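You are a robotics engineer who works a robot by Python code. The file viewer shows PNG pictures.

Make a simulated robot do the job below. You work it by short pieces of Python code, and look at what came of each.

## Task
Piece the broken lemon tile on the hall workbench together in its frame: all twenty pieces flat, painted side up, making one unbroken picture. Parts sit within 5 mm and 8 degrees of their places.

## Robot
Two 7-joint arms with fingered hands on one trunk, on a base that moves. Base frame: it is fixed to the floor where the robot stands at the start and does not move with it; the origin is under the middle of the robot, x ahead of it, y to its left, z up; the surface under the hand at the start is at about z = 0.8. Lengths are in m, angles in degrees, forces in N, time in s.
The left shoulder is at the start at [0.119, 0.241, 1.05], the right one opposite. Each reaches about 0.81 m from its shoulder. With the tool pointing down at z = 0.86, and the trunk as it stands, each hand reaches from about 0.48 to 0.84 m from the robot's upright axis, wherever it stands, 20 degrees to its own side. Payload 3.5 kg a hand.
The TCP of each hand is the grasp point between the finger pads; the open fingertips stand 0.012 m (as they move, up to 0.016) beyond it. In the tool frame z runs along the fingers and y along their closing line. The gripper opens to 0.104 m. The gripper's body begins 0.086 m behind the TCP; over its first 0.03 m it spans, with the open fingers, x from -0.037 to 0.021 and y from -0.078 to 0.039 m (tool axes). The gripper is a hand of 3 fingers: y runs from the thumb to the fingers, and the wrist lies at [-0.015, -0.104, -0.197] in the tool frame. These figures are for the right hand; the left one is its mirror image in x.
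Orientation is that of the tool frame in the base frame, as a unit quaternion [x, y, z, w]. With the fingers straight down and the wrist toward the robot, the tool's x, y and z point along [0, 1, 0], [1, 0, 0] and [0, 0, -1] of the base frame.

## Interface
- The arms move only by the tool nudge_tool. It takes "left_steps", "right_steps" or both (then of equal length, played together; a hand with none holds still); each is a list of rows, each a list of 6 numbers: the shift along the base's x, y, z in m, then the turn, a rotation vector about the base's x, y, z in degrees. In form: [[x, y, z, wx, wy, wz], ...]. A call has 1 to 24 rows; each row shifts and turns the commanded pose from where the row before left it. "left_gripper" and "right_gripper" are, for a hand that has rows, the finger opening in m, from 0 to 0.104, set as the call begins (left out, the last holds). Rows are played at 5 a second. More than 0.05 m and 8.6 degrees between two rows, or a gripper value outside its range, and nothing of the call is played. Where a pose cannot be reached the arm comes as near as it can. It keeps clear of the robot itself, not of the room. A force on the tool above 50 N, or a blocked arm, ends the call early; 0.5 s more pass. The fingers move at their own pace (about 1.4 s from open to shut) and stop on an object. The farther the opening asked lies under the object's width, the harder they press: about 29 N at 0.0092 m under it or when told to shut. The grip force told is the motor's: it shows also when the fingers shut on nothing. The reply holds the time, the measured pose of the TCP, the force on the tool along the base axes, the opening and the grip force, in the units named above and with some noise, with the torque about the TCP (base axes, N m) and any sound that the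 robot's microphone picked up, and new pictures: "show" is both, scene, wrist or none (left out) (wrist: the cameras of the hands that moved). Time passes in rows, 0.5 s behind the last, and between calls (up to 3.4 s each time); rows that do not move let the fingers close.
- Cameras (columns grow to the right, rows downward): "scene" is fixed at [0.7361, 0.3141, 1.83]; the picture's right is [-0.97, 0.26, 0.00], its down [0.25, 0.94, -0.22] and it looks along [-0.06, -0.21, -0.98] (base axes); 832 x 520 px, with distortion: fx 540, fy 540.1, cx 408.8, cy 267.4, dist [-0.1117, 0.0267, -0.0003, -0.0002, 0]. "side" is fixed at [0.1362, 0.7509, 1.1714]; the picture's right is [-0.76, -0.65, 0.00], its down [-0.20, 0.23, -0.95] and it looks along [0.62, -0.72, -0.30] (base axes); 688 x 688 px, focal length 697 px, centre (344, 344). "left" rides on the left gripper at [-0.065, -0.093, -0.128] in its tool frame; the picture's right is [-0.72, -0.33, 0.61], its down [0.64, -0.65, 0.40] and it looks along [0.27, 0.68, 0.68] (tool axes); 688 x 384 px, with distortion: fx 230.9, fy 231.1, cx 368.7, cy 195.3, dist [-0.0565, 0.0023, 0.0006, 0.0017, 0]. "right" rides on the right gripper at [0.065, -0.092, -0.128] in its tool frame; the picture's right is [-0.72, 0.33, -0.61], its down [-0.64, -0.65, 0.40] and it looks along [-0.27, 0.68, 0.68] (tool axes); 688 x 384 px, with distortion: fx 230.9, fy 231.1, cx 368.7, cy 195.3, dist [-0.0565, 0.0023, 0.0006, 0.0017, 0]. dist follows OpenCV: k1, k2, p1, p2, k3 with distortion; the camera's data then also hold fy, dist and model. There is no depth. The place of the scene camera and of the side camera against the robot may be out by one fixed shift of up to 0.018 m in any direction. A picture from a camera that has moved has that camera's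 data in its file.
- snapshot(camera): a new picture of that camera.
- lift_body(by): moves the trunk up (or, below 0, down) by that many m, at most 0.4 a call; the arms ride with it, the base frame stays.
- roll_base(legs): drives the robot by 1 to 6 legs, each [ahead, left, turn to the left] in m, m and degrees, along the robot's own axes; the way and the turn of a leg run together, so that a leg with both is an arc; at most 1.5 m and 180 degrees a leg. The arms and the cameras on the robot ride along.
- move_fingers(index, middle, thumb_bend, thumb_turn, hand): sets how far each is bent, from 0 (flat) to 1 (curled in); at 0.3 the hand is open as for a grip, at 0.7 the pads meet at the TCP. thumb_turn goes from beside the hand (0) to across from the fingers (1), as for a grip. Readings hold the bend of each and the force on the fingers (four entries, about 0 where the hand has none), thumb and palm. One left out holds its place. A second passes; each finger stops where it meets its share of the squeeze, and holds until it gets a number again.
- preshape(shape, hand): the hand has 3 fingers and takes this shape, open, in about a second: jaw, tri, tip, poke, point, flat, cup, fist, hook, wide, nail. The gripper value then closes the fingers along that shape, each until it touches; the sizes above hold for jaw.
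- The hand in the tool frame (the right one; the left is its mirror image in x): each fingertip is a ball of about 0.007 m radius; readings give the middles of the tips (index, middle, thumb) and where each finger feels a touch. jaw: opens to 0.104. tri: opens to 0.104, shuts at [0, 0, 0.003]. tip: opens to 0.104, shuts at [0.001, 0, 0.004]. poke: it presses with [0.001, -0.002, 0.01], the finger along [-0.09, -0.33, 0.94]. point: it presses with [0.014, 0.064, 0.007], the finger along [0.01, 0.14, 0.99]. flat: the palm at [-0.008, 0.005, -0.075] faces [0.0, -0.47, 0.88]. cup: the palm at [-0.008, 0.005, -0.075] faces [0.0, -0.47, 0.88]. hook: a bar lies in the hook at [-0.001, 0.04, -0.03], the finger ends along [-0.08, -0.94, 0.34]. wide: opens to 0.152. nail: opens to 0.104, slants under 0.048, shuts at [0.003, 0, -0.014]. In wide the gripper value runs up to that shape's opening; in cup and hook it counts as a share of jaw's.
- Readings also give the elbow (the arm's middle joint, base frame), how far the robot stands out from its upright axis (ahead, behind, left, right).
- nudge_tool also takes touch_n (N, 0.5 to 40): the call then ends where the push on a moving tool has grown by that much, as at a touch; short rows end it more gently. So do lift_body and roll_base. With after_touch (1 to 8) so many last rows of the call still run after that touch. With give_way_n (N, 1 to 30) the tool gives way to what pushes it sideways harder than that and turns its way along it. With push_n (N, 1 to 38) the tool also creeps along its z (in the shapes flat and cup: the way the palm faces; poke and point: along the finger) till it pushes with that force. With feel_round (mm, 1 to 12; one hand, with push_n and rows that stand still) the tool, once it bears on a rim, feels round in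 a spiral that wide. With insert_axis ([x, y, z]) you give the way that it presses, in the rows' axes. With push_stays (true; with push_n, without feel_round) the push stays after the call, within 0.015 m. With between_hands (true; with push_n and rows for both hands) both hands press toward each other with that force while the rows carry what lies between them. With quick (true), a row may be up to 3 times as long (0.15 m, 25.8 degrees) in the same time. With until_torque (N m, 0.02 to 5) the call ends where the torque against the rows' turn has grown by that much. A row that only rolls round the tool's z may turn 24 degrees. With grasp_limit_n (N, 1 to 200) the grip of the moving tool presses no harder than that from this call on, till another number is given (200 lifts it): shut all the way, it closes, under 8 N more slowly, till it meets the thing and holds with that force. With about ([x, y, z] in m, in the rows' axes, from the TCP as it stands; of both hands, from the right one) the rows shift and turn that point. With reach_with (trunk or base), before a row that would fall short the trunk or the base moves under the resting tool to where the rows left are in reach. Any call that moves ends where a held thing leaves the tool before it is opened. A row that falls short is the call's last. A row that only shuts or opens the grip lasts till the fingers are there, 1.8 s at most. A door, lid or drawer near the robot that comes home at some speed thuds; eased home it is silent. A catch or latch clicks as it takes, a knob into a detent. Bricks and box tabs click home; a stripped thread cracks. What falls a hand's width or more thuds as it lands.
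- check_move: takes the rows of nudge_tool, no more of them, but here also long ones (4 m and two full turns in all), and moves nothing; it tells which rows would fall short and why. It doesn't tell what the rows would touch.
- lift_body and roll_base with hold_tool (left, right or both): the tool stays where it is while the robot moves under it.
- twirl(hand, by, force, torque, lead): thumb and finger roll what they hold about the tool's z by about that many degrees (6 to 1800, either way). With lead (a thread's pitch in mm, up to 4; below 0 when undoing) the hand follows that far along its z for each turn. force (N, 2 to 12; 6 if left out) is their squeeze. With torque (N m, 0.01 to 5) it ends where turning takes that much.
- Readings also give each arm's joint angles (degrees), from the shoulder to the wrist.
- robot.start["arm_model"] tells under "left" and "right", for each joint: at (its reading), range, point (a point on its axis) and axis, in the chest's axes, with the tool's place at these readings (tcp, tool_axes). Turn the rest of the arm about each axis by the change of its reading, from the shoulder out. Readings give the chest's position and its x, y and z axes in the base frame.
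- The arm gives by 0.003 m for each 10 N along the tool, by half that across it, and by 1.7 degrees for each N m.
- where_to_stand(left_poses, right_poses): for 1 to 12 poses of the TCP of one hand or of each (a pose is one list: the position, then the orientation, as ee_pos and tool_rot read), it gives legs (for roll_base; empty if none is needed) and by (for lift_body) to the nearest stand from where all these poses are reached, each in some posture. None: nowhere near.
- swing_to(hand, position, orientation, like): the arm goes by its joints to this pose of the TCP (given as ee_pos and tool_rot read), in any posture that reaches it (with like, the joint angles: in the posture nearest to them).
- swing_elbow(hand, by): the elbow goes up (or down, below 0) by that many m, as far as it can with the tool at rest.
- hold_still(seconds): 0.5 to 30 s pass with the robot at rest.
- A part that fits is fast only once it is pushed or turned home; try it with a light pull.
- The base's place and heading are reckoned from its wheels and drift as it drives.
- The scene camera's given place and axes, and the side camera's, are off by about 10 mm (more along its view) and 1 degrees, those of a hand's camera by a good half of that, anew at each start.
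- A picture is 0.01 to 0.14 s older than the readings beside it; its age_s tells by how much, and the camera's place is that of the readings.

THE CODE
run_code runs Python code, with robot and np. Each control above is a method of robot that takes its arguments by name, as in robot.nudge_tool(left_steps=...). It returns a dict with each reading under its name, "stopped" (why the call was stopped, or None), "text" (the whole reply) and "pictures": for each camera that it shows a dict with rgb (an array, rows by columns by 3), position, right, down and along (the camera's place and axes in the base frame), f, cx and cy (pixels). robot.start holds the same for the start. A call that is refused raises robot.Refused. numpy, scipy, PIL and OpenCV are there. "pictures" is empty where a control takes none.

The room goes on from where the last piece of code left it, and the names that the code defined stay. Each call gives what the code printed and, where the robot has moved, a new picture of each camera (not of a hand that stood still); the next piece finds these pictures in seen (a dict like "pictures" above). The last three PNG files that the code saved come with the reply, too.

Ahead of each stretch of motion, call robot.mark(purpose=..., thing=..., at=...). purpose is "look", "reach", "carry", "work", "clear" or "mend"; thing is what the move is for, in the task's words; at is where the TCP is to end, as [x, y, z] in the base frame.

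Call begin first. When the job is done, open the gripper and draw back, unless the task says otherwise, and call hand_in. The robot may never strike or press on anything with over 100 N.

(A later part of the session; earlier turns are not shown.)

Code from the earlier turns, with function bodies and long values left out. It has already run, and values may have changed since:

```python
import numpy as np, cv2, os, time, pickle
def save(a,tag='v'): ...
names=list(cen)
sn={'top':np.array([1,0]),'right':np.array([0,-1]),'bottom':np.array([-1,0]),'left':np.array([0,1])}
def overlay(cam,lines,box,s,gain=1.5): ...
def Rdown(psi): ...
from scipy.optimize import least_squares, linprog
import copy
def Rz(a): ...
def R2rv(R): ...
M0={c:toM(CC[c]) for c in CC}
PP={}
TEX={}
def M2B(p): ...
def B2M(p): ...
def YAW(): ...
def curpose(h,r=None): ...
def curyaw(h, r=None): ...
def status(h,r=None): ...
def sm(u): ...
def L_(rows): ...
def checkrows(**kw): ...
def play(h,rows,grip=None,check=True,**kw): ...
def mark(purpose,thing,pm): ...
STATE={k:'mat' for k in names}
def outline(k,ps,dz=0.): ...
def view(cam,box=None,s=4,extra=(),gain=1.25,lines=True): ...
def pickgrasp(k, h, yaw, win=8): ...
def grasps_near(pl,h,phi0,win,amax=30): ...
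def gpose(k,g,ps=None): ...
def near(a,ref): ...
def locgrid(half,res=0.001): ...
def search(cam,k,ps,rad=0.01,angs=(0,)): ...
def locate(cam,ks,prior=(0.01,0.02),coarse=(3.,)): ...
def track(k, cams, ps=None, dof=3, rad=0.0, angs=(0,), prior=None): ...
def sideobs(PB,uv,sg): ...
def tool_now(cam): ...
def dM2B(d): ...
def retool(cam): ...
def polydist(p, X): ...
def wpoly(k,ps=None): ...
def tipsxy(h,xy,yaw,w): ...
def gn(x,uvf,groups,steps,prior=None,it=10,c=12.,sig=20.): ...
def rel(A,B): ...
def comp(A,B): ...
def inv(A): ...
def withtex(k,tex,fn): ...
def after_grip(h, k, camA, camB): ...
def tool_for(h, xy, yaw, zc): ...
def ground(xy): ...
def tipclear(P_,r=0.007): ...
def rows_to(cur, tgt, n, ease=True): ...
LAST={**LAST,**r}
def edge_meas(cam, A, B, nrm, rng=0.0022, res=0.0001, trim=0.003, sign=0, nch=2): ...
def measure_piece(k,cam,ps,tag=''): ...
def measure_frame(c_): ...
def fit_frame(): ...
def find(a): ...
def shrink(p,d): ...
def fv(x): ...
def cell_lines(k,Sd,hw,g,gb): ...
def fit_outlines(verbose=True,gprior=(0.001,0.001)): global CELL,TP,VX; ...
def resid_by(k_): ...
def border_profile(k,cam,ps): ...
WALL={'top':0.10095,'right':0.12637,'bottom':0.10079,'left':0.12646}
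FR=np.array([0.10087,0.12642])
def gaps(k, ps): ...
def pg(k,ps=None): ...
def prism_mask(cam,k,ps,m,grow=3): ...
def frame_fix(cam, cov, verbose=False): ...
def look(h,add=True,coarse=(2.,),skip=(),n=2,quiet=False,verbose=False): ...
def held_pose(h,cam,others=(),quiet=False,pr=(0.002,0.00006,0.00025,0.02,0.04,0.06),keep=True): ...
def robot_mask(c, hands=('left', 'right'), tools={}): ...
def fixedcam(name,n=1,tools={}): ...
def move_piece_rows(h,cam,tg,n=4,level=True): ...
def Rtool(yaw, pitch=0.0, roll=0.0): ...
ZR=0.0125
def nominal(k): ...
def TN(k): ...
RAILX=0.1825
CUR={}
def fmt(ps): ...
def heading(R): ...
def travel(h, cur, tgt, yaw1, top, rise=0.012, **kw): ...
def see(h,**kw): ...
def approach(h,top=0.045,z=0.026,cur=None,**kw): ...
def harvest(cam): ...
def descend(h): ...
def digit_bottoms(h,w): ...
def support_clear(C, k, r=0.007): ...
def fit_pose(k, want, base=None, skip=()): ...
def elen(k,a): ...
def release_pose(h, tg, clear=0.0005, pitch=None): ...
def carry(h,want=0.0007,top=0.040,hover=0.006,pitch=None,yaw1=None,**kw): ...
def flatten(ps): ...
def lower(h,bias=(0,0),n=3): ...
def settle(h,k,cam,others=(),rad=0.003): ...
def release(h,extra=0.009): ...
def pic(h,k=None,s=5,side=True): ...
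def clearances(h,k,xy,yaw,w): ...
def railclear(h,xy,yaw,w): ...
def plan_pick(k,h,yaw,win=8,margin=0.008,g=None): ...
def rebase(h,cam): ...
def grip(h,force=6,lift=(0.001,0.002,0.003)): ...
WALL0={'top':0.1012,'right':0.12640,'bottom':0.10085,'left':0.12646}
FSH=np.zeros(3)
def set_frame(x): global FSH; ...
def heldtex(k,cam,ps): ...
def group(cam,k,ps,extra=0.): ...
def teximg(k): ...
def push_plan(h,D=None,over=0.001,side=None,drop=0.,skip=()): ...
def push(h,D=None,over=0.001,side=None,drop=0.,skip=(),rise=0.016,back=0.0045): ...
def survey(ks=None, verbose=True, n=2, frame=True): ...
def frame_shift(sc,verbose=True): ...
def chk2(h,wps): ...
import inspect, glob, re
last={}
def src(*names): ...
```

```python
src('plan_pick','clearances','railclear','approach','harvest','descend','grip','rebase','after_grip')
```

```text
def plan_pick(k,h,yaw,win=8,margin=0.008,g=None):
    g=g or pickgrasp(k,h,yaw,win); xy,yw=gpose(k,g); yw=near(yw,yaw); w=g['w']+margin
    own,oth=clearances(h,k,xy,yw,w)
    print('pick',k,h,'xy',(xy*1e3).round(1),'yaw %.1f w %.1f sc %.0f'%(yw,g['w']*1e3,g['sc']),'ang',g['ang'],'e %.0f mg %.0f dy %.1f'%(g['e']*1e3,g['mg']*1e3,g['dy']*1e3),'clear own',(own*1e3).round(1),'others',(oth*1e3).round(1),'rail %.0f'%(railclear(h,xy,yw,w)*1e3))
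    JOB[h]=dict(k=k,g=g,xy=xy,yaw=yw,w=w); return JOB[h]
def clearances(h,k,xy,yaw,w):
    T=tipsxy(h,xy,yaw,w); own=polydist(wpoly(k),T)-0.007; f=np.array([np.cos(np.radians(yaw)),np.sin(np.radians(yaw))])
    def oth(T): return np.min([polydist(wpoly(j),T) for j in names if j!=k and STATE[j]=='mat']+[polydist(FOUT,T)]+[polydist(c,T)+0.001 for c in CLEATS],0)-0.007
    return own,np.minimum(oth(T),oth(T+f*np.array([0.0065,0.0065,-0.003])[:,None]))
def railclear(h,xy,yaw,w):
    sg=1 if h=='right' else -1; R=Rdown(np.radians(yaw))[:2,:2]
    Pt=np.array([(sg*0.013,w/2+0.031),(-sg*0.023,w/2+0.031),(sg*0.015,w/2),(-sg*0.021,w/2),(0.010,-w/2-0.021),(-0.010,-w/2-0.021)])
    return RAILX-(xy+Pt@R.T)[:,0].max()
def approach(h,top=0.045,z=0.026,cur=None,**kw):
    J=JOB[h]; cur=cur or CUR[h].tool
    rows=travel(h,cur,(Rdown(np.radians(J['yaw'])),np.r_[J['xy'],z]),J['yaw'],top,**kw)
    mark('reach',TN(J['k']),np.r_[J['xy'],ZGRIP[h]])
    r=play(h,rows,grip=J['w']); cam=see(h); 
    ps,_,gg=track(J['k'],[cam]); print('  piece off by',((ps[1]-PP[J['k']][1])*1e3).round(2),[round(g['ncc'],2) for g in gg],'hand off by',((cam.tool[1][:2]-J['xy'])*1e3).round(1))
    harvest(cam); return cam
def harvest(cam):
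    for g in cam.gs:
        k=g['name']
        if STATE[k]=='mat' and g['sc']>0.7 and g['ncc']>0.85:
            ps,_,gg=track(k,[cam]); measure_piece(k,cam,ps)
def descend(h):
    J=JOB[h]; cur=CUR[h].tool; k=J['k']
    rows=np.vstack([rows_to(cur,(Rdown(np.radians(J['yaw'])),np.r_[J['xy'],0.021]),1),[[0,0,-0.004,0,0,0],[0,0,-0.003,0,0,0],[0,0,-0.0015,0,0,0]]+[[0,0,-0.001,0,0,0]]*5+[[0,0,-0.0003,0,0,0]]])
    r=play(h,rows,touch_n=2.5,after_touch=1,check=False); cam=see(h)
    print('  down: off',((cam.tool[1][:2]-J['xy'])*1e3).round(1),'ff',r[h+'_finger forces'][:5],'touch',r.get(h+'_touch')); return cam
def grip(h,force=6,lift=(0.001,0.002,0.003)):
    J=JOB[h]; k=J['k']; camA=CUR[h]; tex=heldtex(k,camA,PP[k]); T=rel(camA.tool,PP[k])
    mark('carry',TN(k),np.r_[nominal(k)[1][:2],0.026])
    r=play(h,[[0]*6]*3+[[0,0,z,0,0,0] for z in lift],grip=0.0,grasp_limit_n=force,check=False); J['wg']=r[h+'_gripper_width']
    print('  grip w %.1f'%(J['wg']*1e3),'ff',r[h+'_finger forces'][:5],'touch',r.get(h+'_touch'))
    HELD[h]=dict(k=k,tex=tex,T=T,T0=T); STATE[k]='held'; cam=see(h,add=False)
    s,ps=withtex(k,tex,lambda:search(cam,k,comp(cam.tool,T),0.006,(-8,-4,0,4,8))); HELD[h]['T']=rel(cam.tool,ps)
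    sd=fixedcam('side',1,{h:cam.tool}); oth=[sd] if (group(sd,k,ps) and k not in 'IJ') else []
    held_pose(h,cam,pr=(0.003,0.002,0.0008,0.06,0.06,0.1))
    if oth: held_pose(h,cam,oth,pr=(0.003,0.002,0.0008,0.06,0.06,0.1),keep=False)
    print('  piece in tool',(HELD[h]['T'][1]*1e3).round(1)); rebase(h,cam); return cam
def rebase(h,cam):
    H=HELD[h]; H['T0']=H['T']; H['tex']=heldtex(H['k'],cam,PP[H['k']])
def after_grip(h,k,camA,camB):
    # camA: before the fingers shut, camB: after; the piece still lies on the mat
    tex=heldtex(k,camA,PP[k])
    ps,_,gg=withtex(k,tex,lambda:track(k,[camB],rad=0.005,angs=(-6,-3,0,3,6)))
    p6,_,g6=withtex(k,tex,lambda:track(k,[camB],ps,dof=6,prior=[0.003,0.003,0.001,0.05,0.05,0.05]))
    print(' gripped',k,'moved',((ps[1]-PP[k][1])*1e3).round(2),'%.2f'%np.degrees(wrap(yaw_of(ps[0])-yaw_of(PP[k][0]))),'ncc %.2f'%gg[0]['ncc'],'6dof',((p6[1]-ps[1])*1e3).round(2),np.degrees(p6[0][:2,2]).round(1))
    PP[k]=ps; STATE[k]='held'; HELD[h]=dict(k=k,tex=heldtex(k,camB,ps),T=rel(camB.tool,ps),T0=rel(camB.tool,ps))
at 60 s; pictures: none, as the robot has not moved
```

```python
src('digit_bottoms','support_clear','fit_pose','elen','release_pose','carry','flatten','lower','settle','release','pic')
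```

```text
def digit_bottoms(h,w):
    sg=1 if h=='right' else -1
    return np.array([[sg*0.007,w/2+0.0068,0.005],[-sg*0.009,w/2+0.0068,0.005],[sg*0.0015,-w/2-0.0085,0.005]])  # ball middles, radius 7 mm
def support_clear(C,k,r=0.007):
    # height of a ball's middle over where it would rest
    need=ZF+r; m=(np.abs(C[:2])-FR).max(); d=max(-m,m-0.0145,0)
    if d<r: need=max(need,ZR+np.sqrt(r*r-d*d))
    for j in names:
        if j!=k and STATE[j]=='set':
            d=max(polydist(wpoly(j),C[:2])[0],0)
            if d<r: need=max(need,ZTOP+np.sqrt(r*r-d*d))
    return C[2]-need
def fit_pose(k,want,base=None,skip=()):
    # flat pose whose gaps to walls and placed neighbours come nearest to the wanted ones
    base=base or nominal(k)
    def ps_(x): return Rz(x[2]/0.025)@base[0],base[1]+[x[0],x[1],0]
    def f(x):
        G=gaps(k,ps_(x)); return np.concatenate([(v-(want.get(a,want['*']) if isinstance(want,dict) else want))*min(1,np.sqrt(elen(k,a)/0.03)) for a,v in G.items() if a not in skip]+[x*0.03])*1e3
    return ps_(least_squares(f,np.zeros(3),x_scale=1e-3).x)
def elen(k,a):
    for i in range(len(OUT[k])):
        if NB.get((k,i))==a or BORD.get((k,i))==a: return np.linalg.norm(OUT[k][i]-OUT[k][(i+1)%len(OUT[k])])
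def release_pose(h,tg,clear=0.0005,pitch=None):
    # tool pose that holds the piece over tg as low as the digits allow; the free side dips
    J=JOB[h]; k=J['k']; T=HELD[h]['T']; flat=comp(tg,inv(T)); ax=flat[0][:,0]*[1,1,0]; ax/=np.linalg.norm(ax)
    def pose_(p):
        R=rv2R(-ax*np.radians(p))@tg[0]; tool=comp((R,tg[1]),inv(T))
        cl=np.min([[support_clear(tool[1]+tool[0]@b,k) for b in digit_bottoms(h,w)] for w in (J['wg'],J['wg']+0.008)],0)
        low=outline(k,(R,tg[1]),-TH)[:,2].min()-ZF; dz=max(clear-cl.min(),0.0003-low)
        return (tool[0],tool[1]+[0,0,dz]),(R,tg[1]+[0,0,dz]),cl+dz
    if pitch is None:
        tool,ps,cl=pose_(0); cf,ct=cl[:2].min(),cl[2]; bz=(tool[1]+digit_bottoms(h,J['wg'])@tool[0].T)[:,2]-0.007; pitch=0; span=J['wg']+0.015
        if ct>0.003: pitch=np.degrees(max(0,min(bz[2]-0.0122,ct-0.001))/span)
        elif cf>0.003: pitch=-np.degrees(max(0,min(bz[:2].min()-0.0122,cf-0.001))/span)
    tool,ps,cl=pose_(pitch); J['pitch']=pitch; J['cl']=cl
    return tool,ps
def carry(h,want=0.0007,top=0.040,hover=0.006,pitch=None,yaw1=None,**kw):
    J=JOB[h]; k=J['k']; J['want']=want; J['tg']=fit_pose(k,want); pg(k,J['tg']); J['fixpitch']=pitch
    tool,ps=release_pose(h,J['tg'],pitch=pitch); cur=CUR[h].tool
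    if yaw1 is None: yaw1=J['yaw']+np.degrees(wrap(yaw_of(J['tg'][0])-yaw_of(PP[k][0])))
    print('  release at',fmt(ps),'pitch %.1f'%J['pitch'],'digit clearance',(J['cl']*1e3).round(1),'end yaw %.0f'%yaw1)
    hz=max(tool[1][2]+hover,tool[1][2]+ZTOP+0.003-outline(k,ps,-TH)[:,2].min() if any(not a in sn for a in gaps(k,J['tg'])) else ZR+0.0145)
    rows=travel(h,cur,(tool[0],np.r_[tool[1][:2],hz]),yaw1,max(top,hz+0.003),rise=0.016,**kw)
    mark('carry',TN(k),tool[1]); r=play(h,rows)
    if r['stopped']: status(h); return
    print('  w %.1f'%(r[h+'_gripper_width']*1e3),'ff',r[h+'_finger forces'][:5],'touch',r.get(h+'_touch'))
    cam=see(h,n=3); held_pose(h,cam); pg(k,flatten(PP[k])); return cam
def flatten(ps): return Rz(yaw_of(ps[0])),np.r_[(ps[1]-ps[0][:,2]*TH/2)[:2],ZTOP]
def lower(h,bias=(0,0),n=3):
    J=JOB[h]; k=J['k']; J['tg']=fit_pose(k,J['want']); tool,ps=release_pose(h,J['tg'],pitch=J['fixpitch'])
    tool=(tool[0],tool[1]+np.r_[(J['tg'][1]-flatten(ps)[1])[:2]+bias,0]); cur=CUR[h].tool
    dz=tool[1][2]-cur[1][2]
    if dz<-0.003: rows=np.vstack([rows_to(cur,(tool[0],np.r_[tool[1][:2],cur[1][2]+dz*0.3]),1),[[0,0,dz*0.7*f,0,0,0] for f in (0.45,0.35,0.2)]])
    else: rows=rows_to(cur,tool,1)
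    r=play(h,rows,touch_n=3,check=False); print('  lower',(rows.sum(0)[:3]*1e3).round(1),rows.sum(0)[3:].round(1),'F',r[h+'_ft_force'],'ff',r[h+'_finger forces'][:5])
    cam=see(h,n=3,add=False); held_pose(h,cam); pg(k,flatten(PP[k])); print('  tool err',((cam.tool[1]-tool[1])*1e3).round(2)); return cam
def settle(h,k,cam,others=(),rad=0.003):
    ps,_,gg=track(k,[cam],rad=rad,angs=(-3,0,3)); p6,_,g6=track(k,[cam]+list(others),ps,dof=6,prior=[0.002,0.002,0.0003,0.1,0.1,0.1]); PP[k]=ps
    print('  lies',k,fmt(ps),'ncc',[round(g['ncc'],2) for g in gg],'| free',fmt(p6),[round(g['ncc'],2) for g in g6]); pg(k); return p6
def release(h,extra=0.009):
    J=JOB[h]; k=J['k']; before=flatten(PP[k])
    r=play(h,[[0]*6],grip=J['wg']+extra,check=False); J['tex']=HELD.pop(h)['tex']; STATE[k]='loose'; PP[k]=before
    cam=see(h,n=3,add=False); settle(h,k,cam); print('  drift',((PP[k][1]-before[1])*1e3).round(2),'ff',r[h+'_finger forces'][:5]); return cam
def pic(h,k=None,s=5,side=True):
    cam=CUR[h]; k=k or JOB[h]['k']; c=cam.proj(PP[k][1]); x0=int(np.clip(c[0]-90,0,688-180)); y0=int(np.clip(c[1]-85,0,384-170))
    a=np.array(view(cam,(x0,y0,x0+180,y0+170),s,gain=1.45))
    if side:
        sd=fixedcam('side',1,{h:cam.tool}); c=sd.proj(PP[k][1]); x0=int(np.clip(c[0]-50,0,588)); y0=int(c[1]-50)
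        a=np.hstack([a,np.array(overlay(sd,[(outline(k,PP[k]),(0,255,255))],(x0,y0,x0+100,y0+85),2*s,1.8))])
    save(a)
at 60 s; pictures: none, as the robot has not moved
```

```python
src('look','held_pose','frame_fix','fixedcam','robot_mask','prism_mask')
```

```text
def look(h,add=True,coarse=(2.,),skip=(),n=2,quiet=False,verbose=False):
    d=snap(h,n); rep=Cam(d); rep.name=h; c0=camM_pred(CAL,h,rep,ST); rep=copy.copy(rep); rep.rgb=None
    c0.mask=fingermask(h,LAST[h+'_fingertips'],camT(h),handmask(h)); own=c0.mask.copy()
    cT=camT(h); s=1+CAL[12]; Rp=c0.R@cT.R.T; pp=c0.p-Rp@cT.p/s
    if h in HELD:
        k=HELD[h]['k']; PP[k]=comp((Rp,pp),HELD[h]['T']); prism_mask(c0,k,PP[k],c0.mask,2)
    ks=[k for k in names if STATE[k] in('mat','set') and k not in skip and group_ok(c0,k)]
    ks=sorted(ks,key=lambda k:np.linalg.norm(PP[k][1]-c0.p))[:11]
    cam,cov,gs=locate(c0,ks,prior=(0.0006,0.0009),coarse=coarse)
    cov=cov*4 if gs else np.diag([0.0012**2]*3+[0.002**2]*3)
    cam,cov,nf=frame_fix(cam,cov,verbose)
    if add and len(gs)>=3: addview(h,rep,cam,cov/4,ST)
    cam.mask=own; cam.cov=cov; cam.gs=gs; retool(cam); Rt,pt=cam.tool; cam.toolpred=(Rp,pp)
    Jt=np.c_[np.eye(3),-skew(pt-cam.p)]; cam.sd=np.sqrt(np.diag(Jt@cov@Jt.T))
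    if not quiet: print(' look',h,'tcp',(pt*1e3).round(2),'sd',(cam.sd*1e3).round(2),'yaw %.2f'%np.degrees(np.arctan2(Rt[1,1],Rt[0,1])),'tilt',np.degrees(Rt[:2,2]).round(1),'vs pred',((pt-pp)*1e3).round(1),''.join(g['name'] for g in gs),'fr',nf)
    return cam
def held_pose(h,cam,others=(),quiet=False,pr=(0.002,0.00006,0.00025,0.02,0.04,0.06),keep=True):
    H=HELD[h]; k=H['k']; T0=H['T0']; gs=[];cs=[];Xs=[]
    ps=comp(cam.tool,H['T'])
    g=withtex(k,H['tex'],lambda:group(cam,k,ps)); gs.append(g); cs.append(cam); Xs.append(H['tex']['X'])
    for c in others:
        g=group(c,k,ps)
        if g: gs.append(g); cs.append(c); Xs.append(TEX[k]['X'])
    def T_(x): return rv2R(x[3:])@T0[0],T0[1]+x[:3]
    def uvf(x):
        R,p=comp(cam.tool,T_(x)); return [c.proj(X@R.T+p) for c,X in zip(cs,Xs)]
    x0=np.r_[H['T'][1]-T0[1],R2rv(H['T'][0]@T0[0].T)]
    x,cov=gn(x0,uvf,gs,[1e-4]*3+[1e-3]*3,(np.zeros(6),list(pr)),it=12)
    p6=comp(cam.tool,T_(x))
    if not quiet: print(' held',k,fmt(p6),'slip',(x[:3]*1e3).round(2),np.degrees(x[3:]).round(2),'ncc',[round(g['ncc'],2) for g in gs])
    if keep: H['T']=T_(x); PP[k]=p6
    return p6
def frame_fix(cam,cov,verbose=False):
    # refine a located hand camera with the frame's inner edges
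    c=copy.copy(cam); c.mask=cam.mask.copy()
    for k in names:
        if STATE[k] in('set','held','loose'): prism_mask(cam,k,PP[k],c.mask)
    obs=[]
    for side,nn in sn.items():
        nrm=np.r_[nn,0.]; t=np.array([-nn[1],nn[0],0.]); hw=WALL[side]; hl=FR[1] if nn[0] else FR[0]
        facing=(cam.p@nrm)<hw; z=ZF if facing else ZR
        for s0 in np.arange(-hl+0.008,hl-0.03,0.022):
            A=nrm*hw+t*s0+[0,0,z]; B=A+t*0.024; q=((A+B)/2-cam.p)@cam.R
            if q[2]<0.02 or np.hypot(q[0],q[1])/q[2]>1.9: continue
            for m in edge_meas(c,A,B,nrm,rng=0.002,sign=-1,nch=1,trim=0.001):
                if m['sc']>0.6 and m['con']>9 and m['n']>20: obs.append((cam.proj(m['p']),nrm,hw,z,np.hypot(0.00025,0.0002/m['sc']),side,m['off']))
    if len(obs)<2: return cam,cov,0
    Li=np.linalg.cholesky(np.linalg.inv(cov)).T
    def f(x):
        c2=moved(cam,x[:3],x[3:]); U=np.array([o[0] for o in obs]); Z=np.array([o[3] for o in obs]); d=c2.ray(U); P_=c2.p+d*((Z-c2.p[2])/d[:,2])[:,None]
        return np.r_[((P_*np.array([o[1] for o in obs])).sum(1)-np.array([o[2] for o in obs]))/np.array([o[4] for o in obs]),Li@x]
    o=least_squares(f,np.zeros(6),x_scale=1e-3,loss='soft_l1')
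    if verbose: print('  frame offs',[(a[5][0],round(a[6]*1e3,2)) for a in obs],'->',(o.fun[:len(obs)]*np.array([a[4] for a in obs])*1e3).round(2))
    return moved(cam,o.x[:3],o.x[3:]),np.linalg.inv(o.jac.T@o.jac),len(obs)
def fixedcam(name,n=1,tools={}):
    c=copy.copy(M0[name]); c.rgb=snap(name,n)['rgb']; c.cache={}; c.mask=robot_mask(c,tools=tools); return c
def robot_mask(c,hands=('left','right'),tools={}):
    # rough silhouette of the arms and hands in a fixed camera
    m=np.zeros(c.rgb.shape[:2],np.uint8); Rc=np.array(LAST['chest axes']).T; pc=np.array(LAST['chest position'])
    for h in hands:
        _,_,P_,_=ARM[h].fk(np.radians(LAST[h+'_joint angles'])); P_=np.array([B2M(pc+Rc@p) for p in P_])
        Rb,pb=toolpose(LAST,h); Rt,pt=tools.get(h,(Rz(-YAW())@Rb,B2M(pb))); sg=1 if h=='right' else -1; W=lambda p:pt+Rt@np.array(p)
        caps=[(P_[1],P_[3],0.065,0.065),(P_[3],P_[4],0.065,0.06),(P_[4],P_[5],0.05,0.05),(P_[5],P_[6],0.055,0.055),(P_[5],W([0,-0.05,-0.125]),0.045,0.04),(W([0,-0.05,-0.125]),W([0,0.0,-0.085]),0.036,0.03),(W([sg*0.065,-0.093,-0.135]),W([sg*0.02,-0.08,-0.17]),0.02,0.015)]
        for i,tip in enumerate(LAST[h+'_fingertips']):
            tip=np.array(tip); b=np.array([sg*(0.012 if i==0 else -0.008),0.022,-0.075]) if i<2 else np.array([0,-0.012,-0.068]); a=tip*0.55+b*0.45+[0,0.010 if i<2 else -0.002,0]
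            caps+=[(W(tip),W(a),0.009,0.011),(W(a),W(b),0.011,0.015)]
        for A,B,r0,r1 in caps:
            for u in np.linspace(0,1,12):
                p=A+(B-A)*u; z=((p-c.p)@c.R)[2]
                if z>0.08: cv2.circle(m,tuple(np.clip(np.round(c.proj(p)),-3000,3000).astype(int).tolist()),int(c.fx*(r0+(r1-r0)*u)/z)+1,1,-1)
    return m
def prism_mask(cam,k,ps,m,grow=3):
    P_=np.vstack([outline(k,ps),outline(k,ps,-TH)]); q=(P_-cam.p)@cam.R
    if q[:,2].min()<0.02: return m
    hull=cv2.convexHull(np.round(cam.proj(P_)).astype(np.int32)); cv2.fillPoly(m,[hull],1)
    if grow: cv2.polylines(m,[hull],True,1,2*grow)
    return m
at 60 s; pictures: none, as the robot has not moved
```

```python
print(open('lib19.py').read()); src('set_frame','heldtex','group','teximg')
```

```text
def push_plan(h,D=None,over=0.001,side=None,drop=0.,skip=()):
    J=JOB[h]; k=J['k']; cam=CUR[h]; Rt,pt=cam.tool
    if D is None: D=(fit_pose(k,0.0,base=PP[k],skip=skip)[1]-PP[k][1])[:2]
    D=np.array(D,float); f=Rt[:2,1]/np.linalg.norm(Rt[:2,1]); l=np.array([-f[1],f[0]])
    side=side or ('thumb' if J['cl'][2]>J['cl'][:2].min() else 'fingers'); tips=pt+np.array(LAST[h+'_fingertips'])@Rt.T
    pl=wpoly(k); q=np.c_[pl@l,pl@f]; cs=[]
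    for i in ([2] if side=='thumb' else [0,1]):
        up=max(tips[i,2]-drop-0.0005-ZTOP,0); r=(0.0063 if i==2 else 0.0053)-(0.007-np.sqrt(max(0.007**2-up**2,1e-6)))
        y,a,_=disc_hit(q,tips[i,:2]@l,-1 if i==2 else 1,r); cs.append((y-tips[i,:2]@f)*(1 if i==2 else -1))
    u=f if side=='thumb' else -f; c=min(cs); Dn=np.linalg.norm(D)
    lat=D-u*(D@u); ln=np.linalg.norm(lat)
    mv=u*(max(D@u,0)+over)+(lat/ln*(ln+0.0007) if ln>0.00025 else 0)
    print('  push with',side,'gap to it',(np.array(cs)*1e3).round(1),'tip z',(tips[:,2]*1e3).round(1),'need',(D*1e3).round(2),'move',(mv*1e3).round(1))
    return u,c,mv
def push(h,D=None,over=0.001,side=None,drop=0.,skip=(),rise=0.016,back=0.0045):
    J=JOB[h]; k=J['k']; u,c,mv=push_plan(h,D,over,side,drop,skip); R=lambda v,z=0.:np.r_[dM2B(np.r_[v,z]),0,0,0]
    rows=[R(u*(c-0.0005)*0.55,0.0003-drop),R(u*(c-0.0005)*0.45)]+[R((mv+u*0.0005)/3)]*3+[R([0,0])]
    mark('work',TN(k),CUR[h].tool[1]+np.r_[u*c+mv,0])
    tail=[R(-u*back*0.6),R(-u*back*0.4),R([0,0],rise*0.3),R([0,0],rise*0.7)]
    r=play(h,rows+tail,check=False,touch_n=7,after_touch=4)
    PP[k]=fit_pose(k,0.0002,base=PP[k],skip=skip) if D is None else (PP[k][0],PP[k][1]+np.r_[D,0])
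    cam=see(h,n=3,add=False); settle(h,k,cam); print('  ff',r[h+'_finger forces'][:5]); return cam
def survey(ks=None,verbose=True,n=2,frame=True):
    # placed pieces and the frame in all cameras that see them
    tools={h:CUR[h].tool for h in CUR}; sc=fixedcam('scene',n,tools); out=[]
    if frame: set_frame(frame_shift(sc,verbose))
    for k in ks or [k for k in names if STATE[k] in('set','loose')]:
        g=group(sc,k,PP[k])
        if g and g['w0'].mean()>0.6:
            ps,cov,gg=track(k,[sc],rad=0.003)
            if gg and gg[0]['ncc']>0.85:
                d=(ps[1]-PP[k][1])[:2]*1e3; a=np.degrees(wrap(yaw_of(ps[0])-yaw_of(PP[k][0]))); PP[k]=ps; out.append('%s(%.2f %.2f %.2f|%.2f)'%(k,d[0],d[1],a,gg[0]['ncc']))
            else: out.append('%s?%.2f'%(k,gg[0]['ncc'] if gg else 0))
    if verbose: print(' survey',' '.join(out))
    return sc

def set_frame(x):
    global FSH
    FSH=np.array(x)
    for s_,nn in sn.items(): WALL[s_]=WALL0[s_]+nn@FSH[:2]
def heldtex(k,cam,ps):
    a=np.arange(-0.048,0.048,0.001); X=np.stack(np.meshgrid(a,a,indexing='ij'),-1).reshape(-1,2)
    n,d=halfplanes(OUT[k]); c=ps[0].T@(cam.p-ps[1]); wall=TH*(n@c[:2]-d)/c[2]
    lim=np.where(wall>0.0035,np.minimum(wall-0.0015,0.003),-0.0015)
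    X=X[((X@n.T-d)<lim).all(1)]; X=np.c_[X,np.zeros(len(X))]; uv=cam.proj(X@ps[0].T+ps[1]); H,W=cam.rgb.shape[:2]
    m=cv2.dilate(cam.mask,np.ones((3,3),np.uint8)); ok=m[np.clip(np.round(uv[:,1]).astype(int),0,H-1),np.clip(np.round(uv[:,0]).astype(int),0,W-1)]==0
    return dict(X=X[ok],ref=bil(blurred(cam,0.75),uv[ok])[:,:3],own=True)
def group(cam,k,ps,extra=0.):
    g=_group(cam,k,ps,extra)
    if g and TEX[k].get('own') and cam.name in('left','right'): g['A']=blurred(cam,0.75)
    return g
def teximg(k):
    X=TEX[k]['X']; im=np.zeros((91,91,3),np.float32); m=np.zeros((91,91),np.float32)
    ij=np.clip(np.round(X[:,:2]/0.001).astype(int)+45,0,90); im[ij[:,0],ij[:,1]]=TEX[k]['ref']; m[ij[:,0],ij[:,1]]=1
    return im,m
at 60 s; pictures: none, as the robot has not moved
```

```python
set_frame([0.0004,0.0001,0]); print(WALL,WALL0)
sc=survey(frame=False); pg('M'); pg('O')
status('left'); status('right')
print(LAST['text'][:2500])
im=overlay(sc,[(outline(k,PP[k]),(0,255,255)) for k in names],(130,100,730,480),3,1.2)
save(im)
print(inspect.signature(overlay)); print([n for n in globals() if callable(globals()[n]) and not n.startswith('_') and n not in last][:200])
```

```text
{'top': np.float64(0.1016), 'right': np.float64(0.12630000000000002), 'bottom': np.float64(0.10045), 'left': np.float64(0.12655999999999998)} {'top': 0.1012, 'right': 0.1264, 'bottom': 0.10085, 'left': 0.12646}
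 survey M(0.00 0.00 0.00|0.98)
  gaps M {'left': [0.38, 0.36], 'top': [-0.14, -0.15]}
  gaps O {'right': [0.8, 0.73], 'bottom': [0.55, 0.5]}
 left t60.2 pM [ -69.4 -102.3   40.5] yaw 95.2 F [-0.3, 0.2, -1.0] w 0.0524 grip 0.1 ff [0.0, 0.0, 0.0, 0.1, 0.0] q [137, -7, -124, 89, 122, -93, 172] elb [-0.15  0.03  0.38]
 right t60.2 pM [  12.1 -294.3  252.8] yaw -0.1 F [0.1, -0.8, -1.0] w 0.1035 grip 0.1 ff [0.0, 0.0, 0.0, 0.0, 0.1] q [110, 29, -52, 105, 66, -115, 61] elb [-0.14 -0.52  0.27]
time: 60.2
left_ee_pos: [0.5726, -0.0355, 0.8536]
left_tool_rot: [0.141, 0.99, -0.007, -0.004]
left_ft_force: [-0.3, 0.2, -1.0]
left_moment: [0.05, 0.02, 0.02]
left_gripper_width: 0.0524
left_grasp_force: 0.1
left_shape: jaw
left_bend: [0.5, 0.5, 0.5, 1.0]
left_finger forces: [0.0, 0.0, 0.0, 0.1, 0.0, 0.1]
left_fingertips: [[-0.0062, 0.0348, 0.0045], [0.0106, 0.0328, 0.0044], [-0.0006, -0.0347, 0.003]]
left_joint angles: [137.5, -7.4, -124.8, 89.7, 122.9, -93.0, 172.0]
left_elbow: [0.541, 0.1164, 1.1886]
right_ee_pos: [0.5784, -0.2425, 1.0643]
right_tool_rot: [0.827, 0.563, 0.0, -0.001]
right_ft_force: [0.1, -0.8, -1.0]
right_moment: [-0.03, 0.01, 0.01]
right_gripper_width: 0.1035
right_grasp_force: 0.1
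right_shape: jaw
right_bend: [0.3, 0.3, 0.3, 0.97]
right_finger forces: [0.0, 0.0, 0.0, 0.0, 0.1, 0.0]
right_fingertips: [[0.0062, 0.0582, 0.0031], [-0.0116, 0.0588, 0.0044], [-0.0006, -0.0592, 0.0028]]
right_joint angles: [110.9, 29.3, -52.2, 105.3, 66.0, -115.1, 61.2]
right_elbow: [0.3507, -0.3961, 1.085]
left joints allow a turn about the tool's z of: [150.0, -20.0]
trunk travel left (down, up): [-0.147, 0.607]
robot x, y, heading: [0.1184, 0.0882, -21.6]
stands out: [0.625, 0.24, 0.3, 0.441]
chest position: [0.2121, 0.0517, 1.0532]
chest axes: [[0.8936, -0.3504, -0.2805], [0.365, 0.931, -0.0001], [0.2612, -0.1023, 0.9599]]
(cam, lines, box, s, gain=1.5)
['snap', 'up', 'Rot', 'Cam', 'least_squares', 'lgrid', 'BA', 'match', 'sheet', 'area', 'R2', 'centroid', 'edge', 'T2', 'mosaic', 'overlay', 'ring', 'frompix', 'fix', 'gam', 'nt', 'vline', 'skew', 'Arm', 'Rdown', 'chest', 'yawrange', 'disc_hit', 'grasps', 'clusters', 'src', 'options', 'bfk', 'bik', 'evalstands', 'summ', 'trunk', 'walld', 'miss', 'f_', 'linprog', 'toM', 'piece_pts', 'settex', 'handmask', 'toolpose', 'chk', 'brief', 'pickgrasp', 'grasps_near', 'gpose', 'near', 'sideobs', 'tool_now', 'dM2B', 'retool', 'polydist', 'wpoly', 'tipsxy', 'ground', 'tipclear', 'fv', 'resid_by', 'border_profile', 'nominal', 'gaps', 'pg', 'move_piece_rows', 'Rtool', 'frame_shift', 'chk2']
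at 60 s; pictures: v_046.png
```

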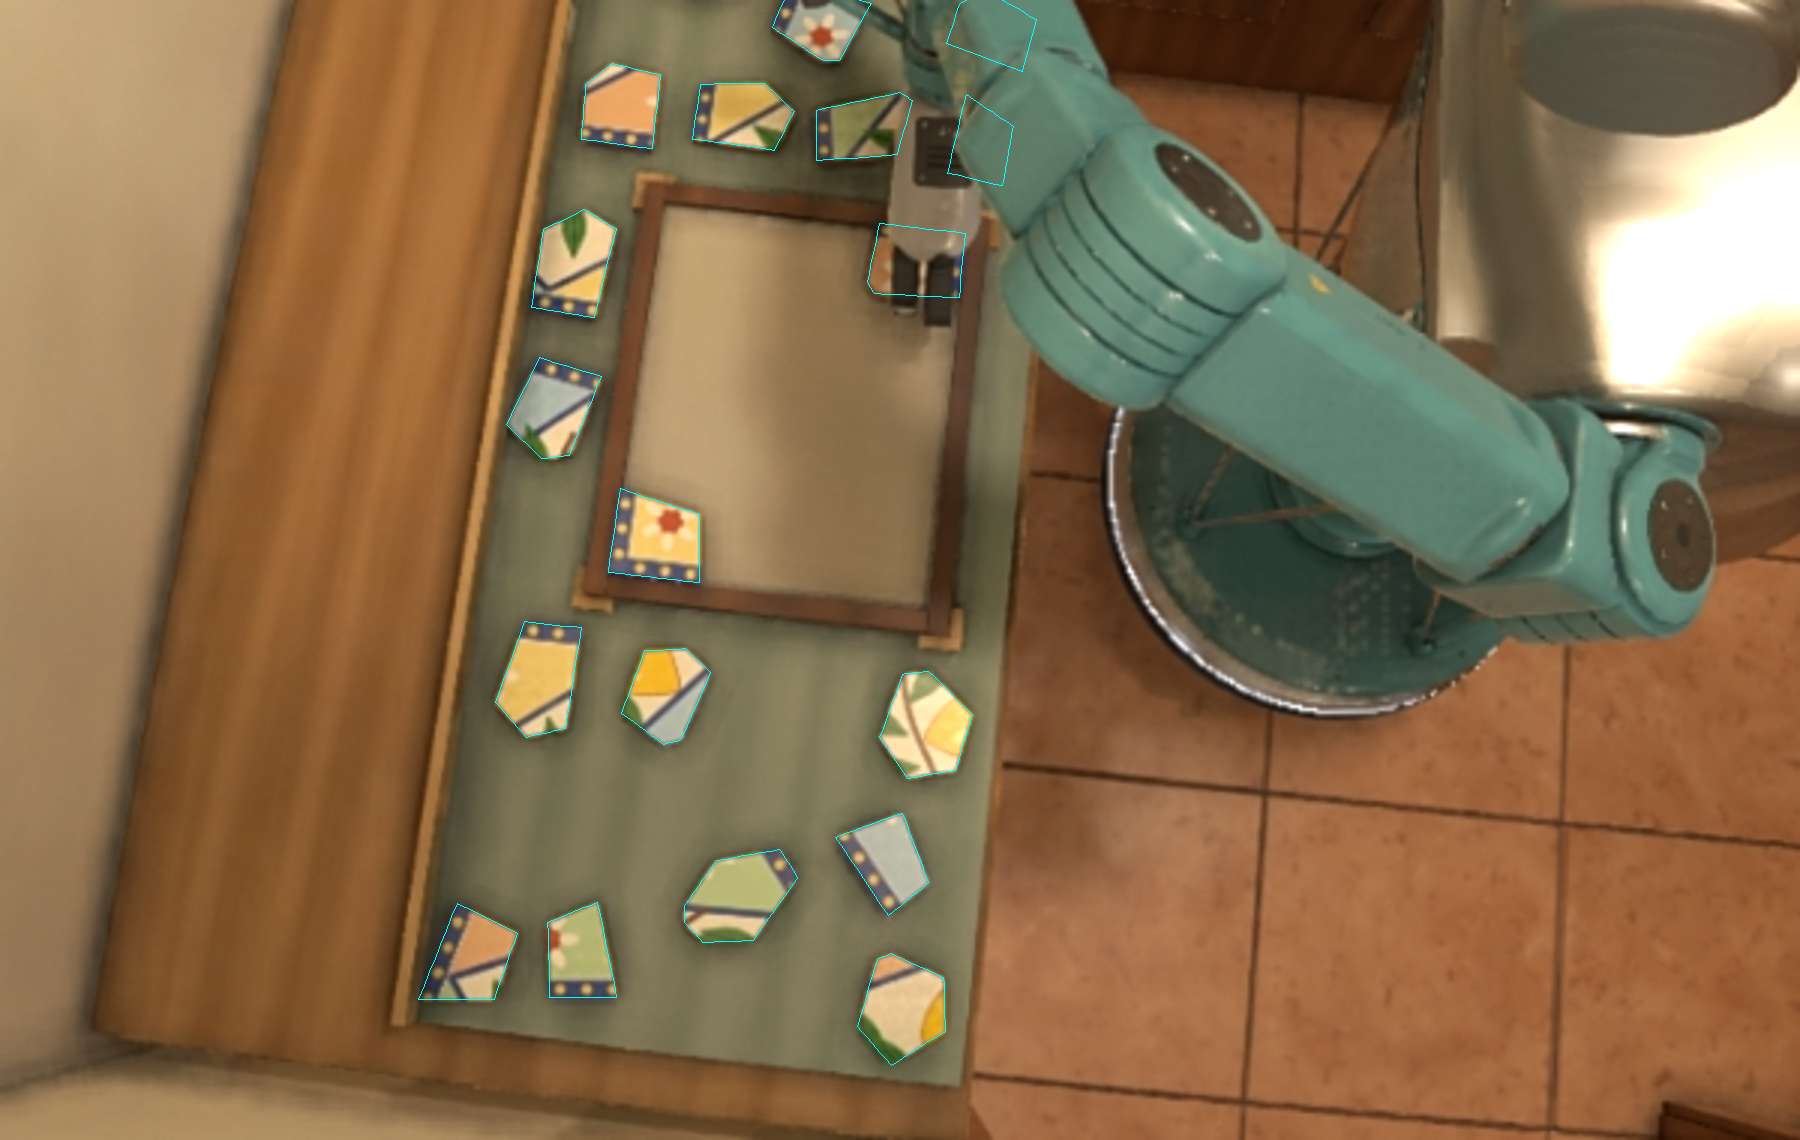

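```python
from PIL import Image, ImageDraw
OPT={'K':[('left',-88)],'I':[('left',-86),('left',80)],'J':[('left',78)],'R':[('left',90)],'E':[('right',87),('left',-96)],'S':[('left',11),('left',99)],'H':[('right',174),('right',78)],'G':[('right',101),('right',6)],'F':[('left',-81),('left',0)],'C':[('left',-13),('right',-106)],'D':[('right',-12),('left',-114)],'P':[('left',-151),('left',-58)],'Q':[('left',-27),('left',36)],'T':[('left',-8),('left',120)],'L':[('left',-14),('left',58)],'N':[('left',-16),('left',102),('left',44)],'A':[('right',104),('right',80)],'B':[('right',-74),('right',-20)]}
def layout_img(opt,S=4.5):
    W,H=int(300*S),int(250*S); im=Image.new('RGB',(W,H),(230,230,230)); px=lambda p:(W/2-p[1]*1e3*S,H/2-p[0]*1e3*S)
    a=np.array(im)
    for k in names:
        R,p=nominal(k); X=TEX[k]['X']@R.T+p
        for x,c in zip(X,TEX[k]['ref']):
            u,v=px(x); a[int(v)-3:int(v)+3,int(u)-3:int(u)+3]=np.clip(c*(1.3 if c.max()>1.5 else 330),0,255)
    im=Image.fromarray(a); d=ImageDraw.Draw(im)
    for k in names:
        pl=wpoly(k,nominal(k)); d.line([px(q) for q in pl]+[px(pl[0])],fill=(0,0,0),width=2); d.text(px(nominal(k)[1]),k,fill=(255,0,0),font_size=30)
    d.rectangle([px((WALL['top'],WALL['left'])),px((-WALL['bottom'],-WALL['right']))],outline=(90,40,0),width=2)
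    for k,os_ in opt.items():
        for (h,y),col in zip(os_,[(255,0,0),(0,0,255),(0,150,0)]):
            g=pickgrasp(k,h,y); xy,yw=gpose(k,g,nominal(k)); T=tipsxy(h,xy,yw,g['w']-0.012)
            for i,t in enumerate(T):
                u,v=px(t); r=6; (d.ellipse if i<2 else d.rectangle)([u-r,v-r,u+r,v+r],fill=col)
            d.line([px(T[2]),px(T[:2].mean(0))],fill=col)
    return im
save(layout_img(OPT))
```

```text
at 60 s; pictures: v_047.png
```

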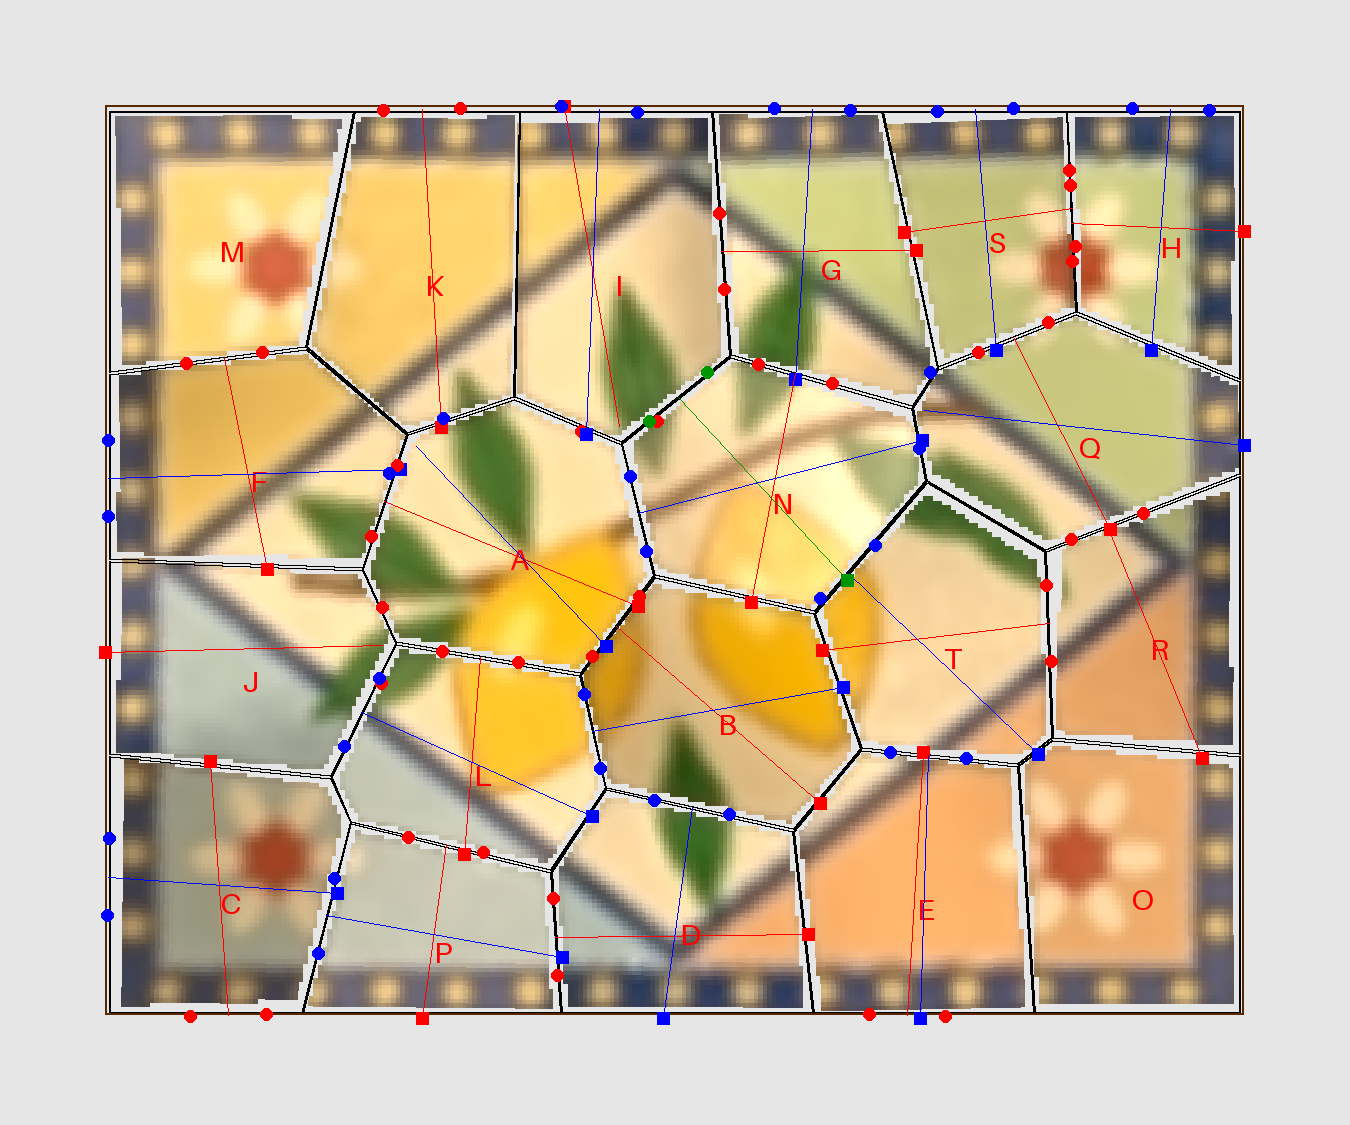

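```python
for y,w in [(90,8),(96,3),(84,3),(100,3),(-90,10)]:
    try: J=plan_pick('R','left',y,w)
    except Exception as e: print(y,e)
J=plan_pick('R','left',90)
for z in (0.14,0.10,0.06,0.01):
    print(z,chk2('left',[(np.r_[-0.03,-0.05,0.08],95),(np.r_[J['xy'],z],J['yaw'])])['text'].split('\n')[0][:420])
print(wpoly('R')*1e3, RAILX)
print(robot.lift_body.__doc__)
```

```text
pick R left xy [155.7 368.3] yaw 96.0 w 53.5 sc 30 ang (2, 2, 25) e -1 mg 6 dy -0.5 clear own [3.1 3.6 3.6] others [51.3 34.8 44.7] rail 11
pick R left xy [155.7 368.3] yaw 96.0 w 53.5 sc 30 ang (2, 2, 25) e -1 mg 6 dy -0.5 clear own [3.1 3.6 3.6] others [51.3 34.8 44.7] rail 11
84 min() iterable argument is empty
pick R left xy [155.7 368.2] yaw 97.0 w 53.8 sc 31 ang (1, 1, 26) e -1 mg 5 dy -0.2 clear own [3.3 3.5 3.6] others [50.7 34.2 45.5] rail 11
pick R left xy [153.3 370.6] yaw -100.0 w 51.6 sc 28 ang (-9, -9, -18) e -1 mg 7 dy 2.6 clear own [4.6 2.1 3.8] others [25.3 42.3 53.5] rail 11
pick R left xy [155.7 368.3] yaw 96.0 w 53.5 sc 30 ang (2, 2, 25) e -1 mg 6 dy -0.5 clear own [3.1 3.6 3.6] others [51.3 34.8 44.7] rail 11
0.14 left hand would fall short: row 2 (row 2: the arm is stretched; short by 0.031 m and 0.0 degrees; no clear posture reaches the last pose from here; it does with the base 0.1 m ahead and 0.0 to the left; it does with the tool turned by [15.0, -26.0, 0.0] degrees about the base axes; with reach_with the robot looks for a place from which the rows are in reach)
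0.1 left hand would fall short: row 2 (row 2: the arm is stretched; short by 0.023 m and 0.0 degrees; the last pose is in reach with the trunk moved by -0.1 m; with reach_with the robot looks for a place from which the rows are in reach)
0.06 left hand would fall short: row 2 (row 2: the arm is stretched; short by 0.019 m and 0.0 degrees; the last pose is in reach with the trunk moved by -0.05 m; with reach_with the robot looks for a place from which the rows are in reach)
0.01 left hand would fall short: row 2 (row 2: the arm is stretched; short by 0.018 m and 0.0 degrees; the last pose is in reach with the trunk moved by -0.05 m; with reach_with the robot looks for a place from which the rows are in reach)
[[181.51803073 399.26123529]
 [166.88016007 339.13217218]
 [127.49700613 352.50061057]
 [135.89064376 393.10015522]] 0.1825
None
at 60 s; pictures: scene, side
```

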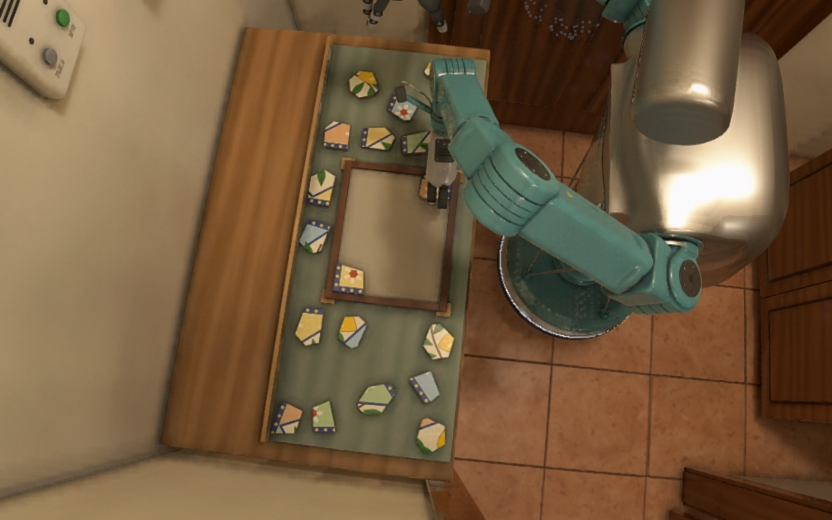

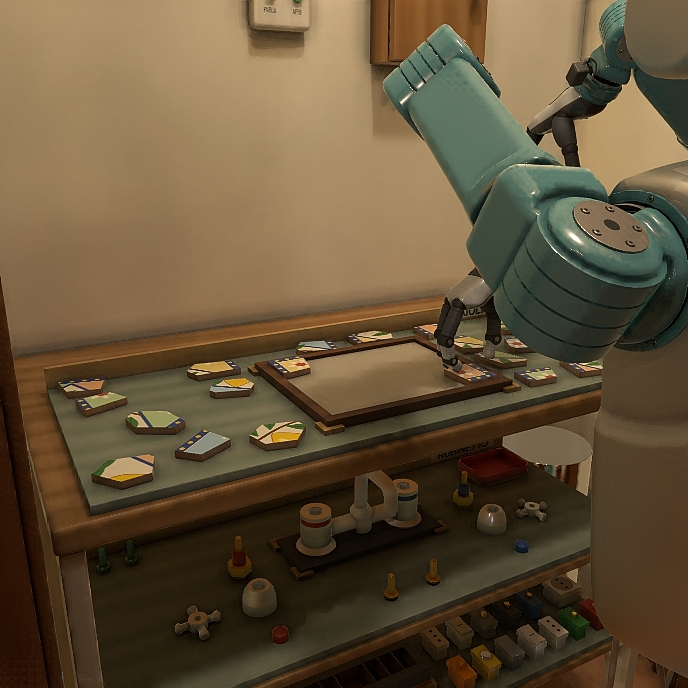

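```python
h='left'; J=plan_pick('R',h,96,3)
cur=CUR[h].tool
tgt=(Rdown(np.radians(96)),np.r_[0.128,0.335,0.125])
p0,p1=cur[1],tgt[1]; n=14; u=sm(np.linspace(0,1,n+1))*0.75+0.25*np.linspace(0,1,n+1)
P_=np.c_[p0[:2]+(p1[:2]-p0[:2])*u[:,None],p0[2]+(p1[2]-p0[2])*(1-(1-np.linspace(0,1,n+1))**2.2)]
w=np.degrees(Rz(YAW())@R2rv(tgt[0]@cur[0].T))
rows=np.array([np.r_[dM2B(d),w*a] for d,a in zip(np.diff(P_,axis=0),np.diff(u))])
print(np.linalg.norm(rows[:,:3],axis=1).round(3)); ok,t=checkrows(left_steps=rows); print(ok,t)
if ok:
    mark('reach',TN('R'),np.r_[J['xy'],0.011])
    r=play(h,rows,grip=J['w']); status(h)
    r=robot.lift_body(by=-0.07); LAST={**LAST,**r}; print(r['stopped']); print(r['text'])
    status('left'); status('right'); see('left',coarse=(4.,2.))
```

```text
pick R left xy [155.7 368.3] yaw 96.0 w 53.5 sc 30 ang (2, 2, 25) e -1 mg 6 dy -0.5 clear own [3.1 3.6 3.6] others [51.3 34.8 44.7] rail 11
[0.019 0.026 0.033 0.038 0.043 0.045 0.047 0.047 0.045 0.042 0.037 0.031
 0.023 0.014]
True every row is in reach
  >> left joints allow a turn about the tool's z of: [130.0, -10.0]
 left t63.5 pM [126.4 332.6 125.5] yaw 96.4 F [0.2, 0.0, -0.7] w 0.0592 grip 0.2 ff [0.0, 0.0, 0.0, 0.0, 0.1] q [127, 31, -124, 42, 82, -95, 100] elb [-0.16  0.23  0.32]
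None
time: 64.9
left_ee_pos: [0.9131, 0.2963, 0.8687]
left_tool_rot: [0.131, 0.991, 0.003, 0.004]
left_ft_force: [0.9, -0.4, 0.3]
left_moment: [-0.03, -0.01, 0.02]
left_gripper_width: 0.0592
left_grasp_force: 0.1
left_shape: jaw
left_bend: [0.47, 0.47, 0.48, 1.0]
left_finger forces: [0.1, 0.0, 0.0, 0.0, 0.1, 0.0]
left_fingertips: [[-0.0059, 0.0372, 0.0041], [0.0107, 0.038, 0.0044], [0.0004, -0.0377, 0.0035]]
left_joint angles: [114.4, 42.0, -75.3, 58.4, 44.4, -115.2, 98.3]
left_elbow: [0.6394, 0.3384, 0.9951]
right_ee_pos: [0.5785, -0.242, 0.9962]
right_tool_rot: [0.826, 0.564, 0.001, 0.002]
right_ft_force: [0.9, -1.4, -0.6]
right_moment: [-0.04, -0.02, 0.03]
right_gripper_width: 0.1035
right_grasp_force: 0.2
right_shape: jaw
right_bend: [0.3, 0.3, 0.3, 0.97]
right_finger forces: [0.1, 0.0, 0.1, 0.0, 0.0, 0.0]
right_fingertips: [[0.0062, 0.0582, 0.0031], [-0.0116, 0.0588, 0.0044], [-0.0006, -0.0592, 0.0028]]
right_joint angles: [119.7, 32.2, -54.5, 111.7, 72.3, -115.3, 67.7]
right_elbow: [0.3646, -0.4164, 1.0285]
trunk travel left (down, up): [-0.077, 0.677]
robot x, y, heading: [0.1183, 0.0882, -21.6]
stands out: [0.759, 0.24, 0.551, 0.454]
chest position: [0.242, 0.0409, 0.9832]
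chest axes: [[0.8657, -0.3394, -0.368], [0.365, 0.931, 0.0], [0.3425, -0.1343, 0.9298]]
 left t64.9 pM [128.1 334.   55.7] yaw 96.3 F [0.9, -0.4, 0.3] w 0.0592 grip 0.1 ff [0.1, 0.0, 0.0, 0.0, 0.1] q [114, 42, -75, 58, 44, -115, 98] elb [-0.14  0.27  0.18]
 right t64.9 pM [  12.1 -293.8  184.2] yaw 0.0 F [0.9, -1.4, -0.6] w 0.1035 grip 0.2 ff [0.1, 0.0, 0.1, 0.0, 0.0] q [119, 32, -54, 111, 72, -115, 67] elb [-0.12 -0.54  0.22]
 look left tcp [129.45 333.54  56.31] sd [0.18 0.22 0.3 ] yaw 96.20 tilt [0.2 0.3] vs pred [ 0.1 -1.1  0.9] RQT fr 0
at 65 s; pictures: scene, right, left, side
```

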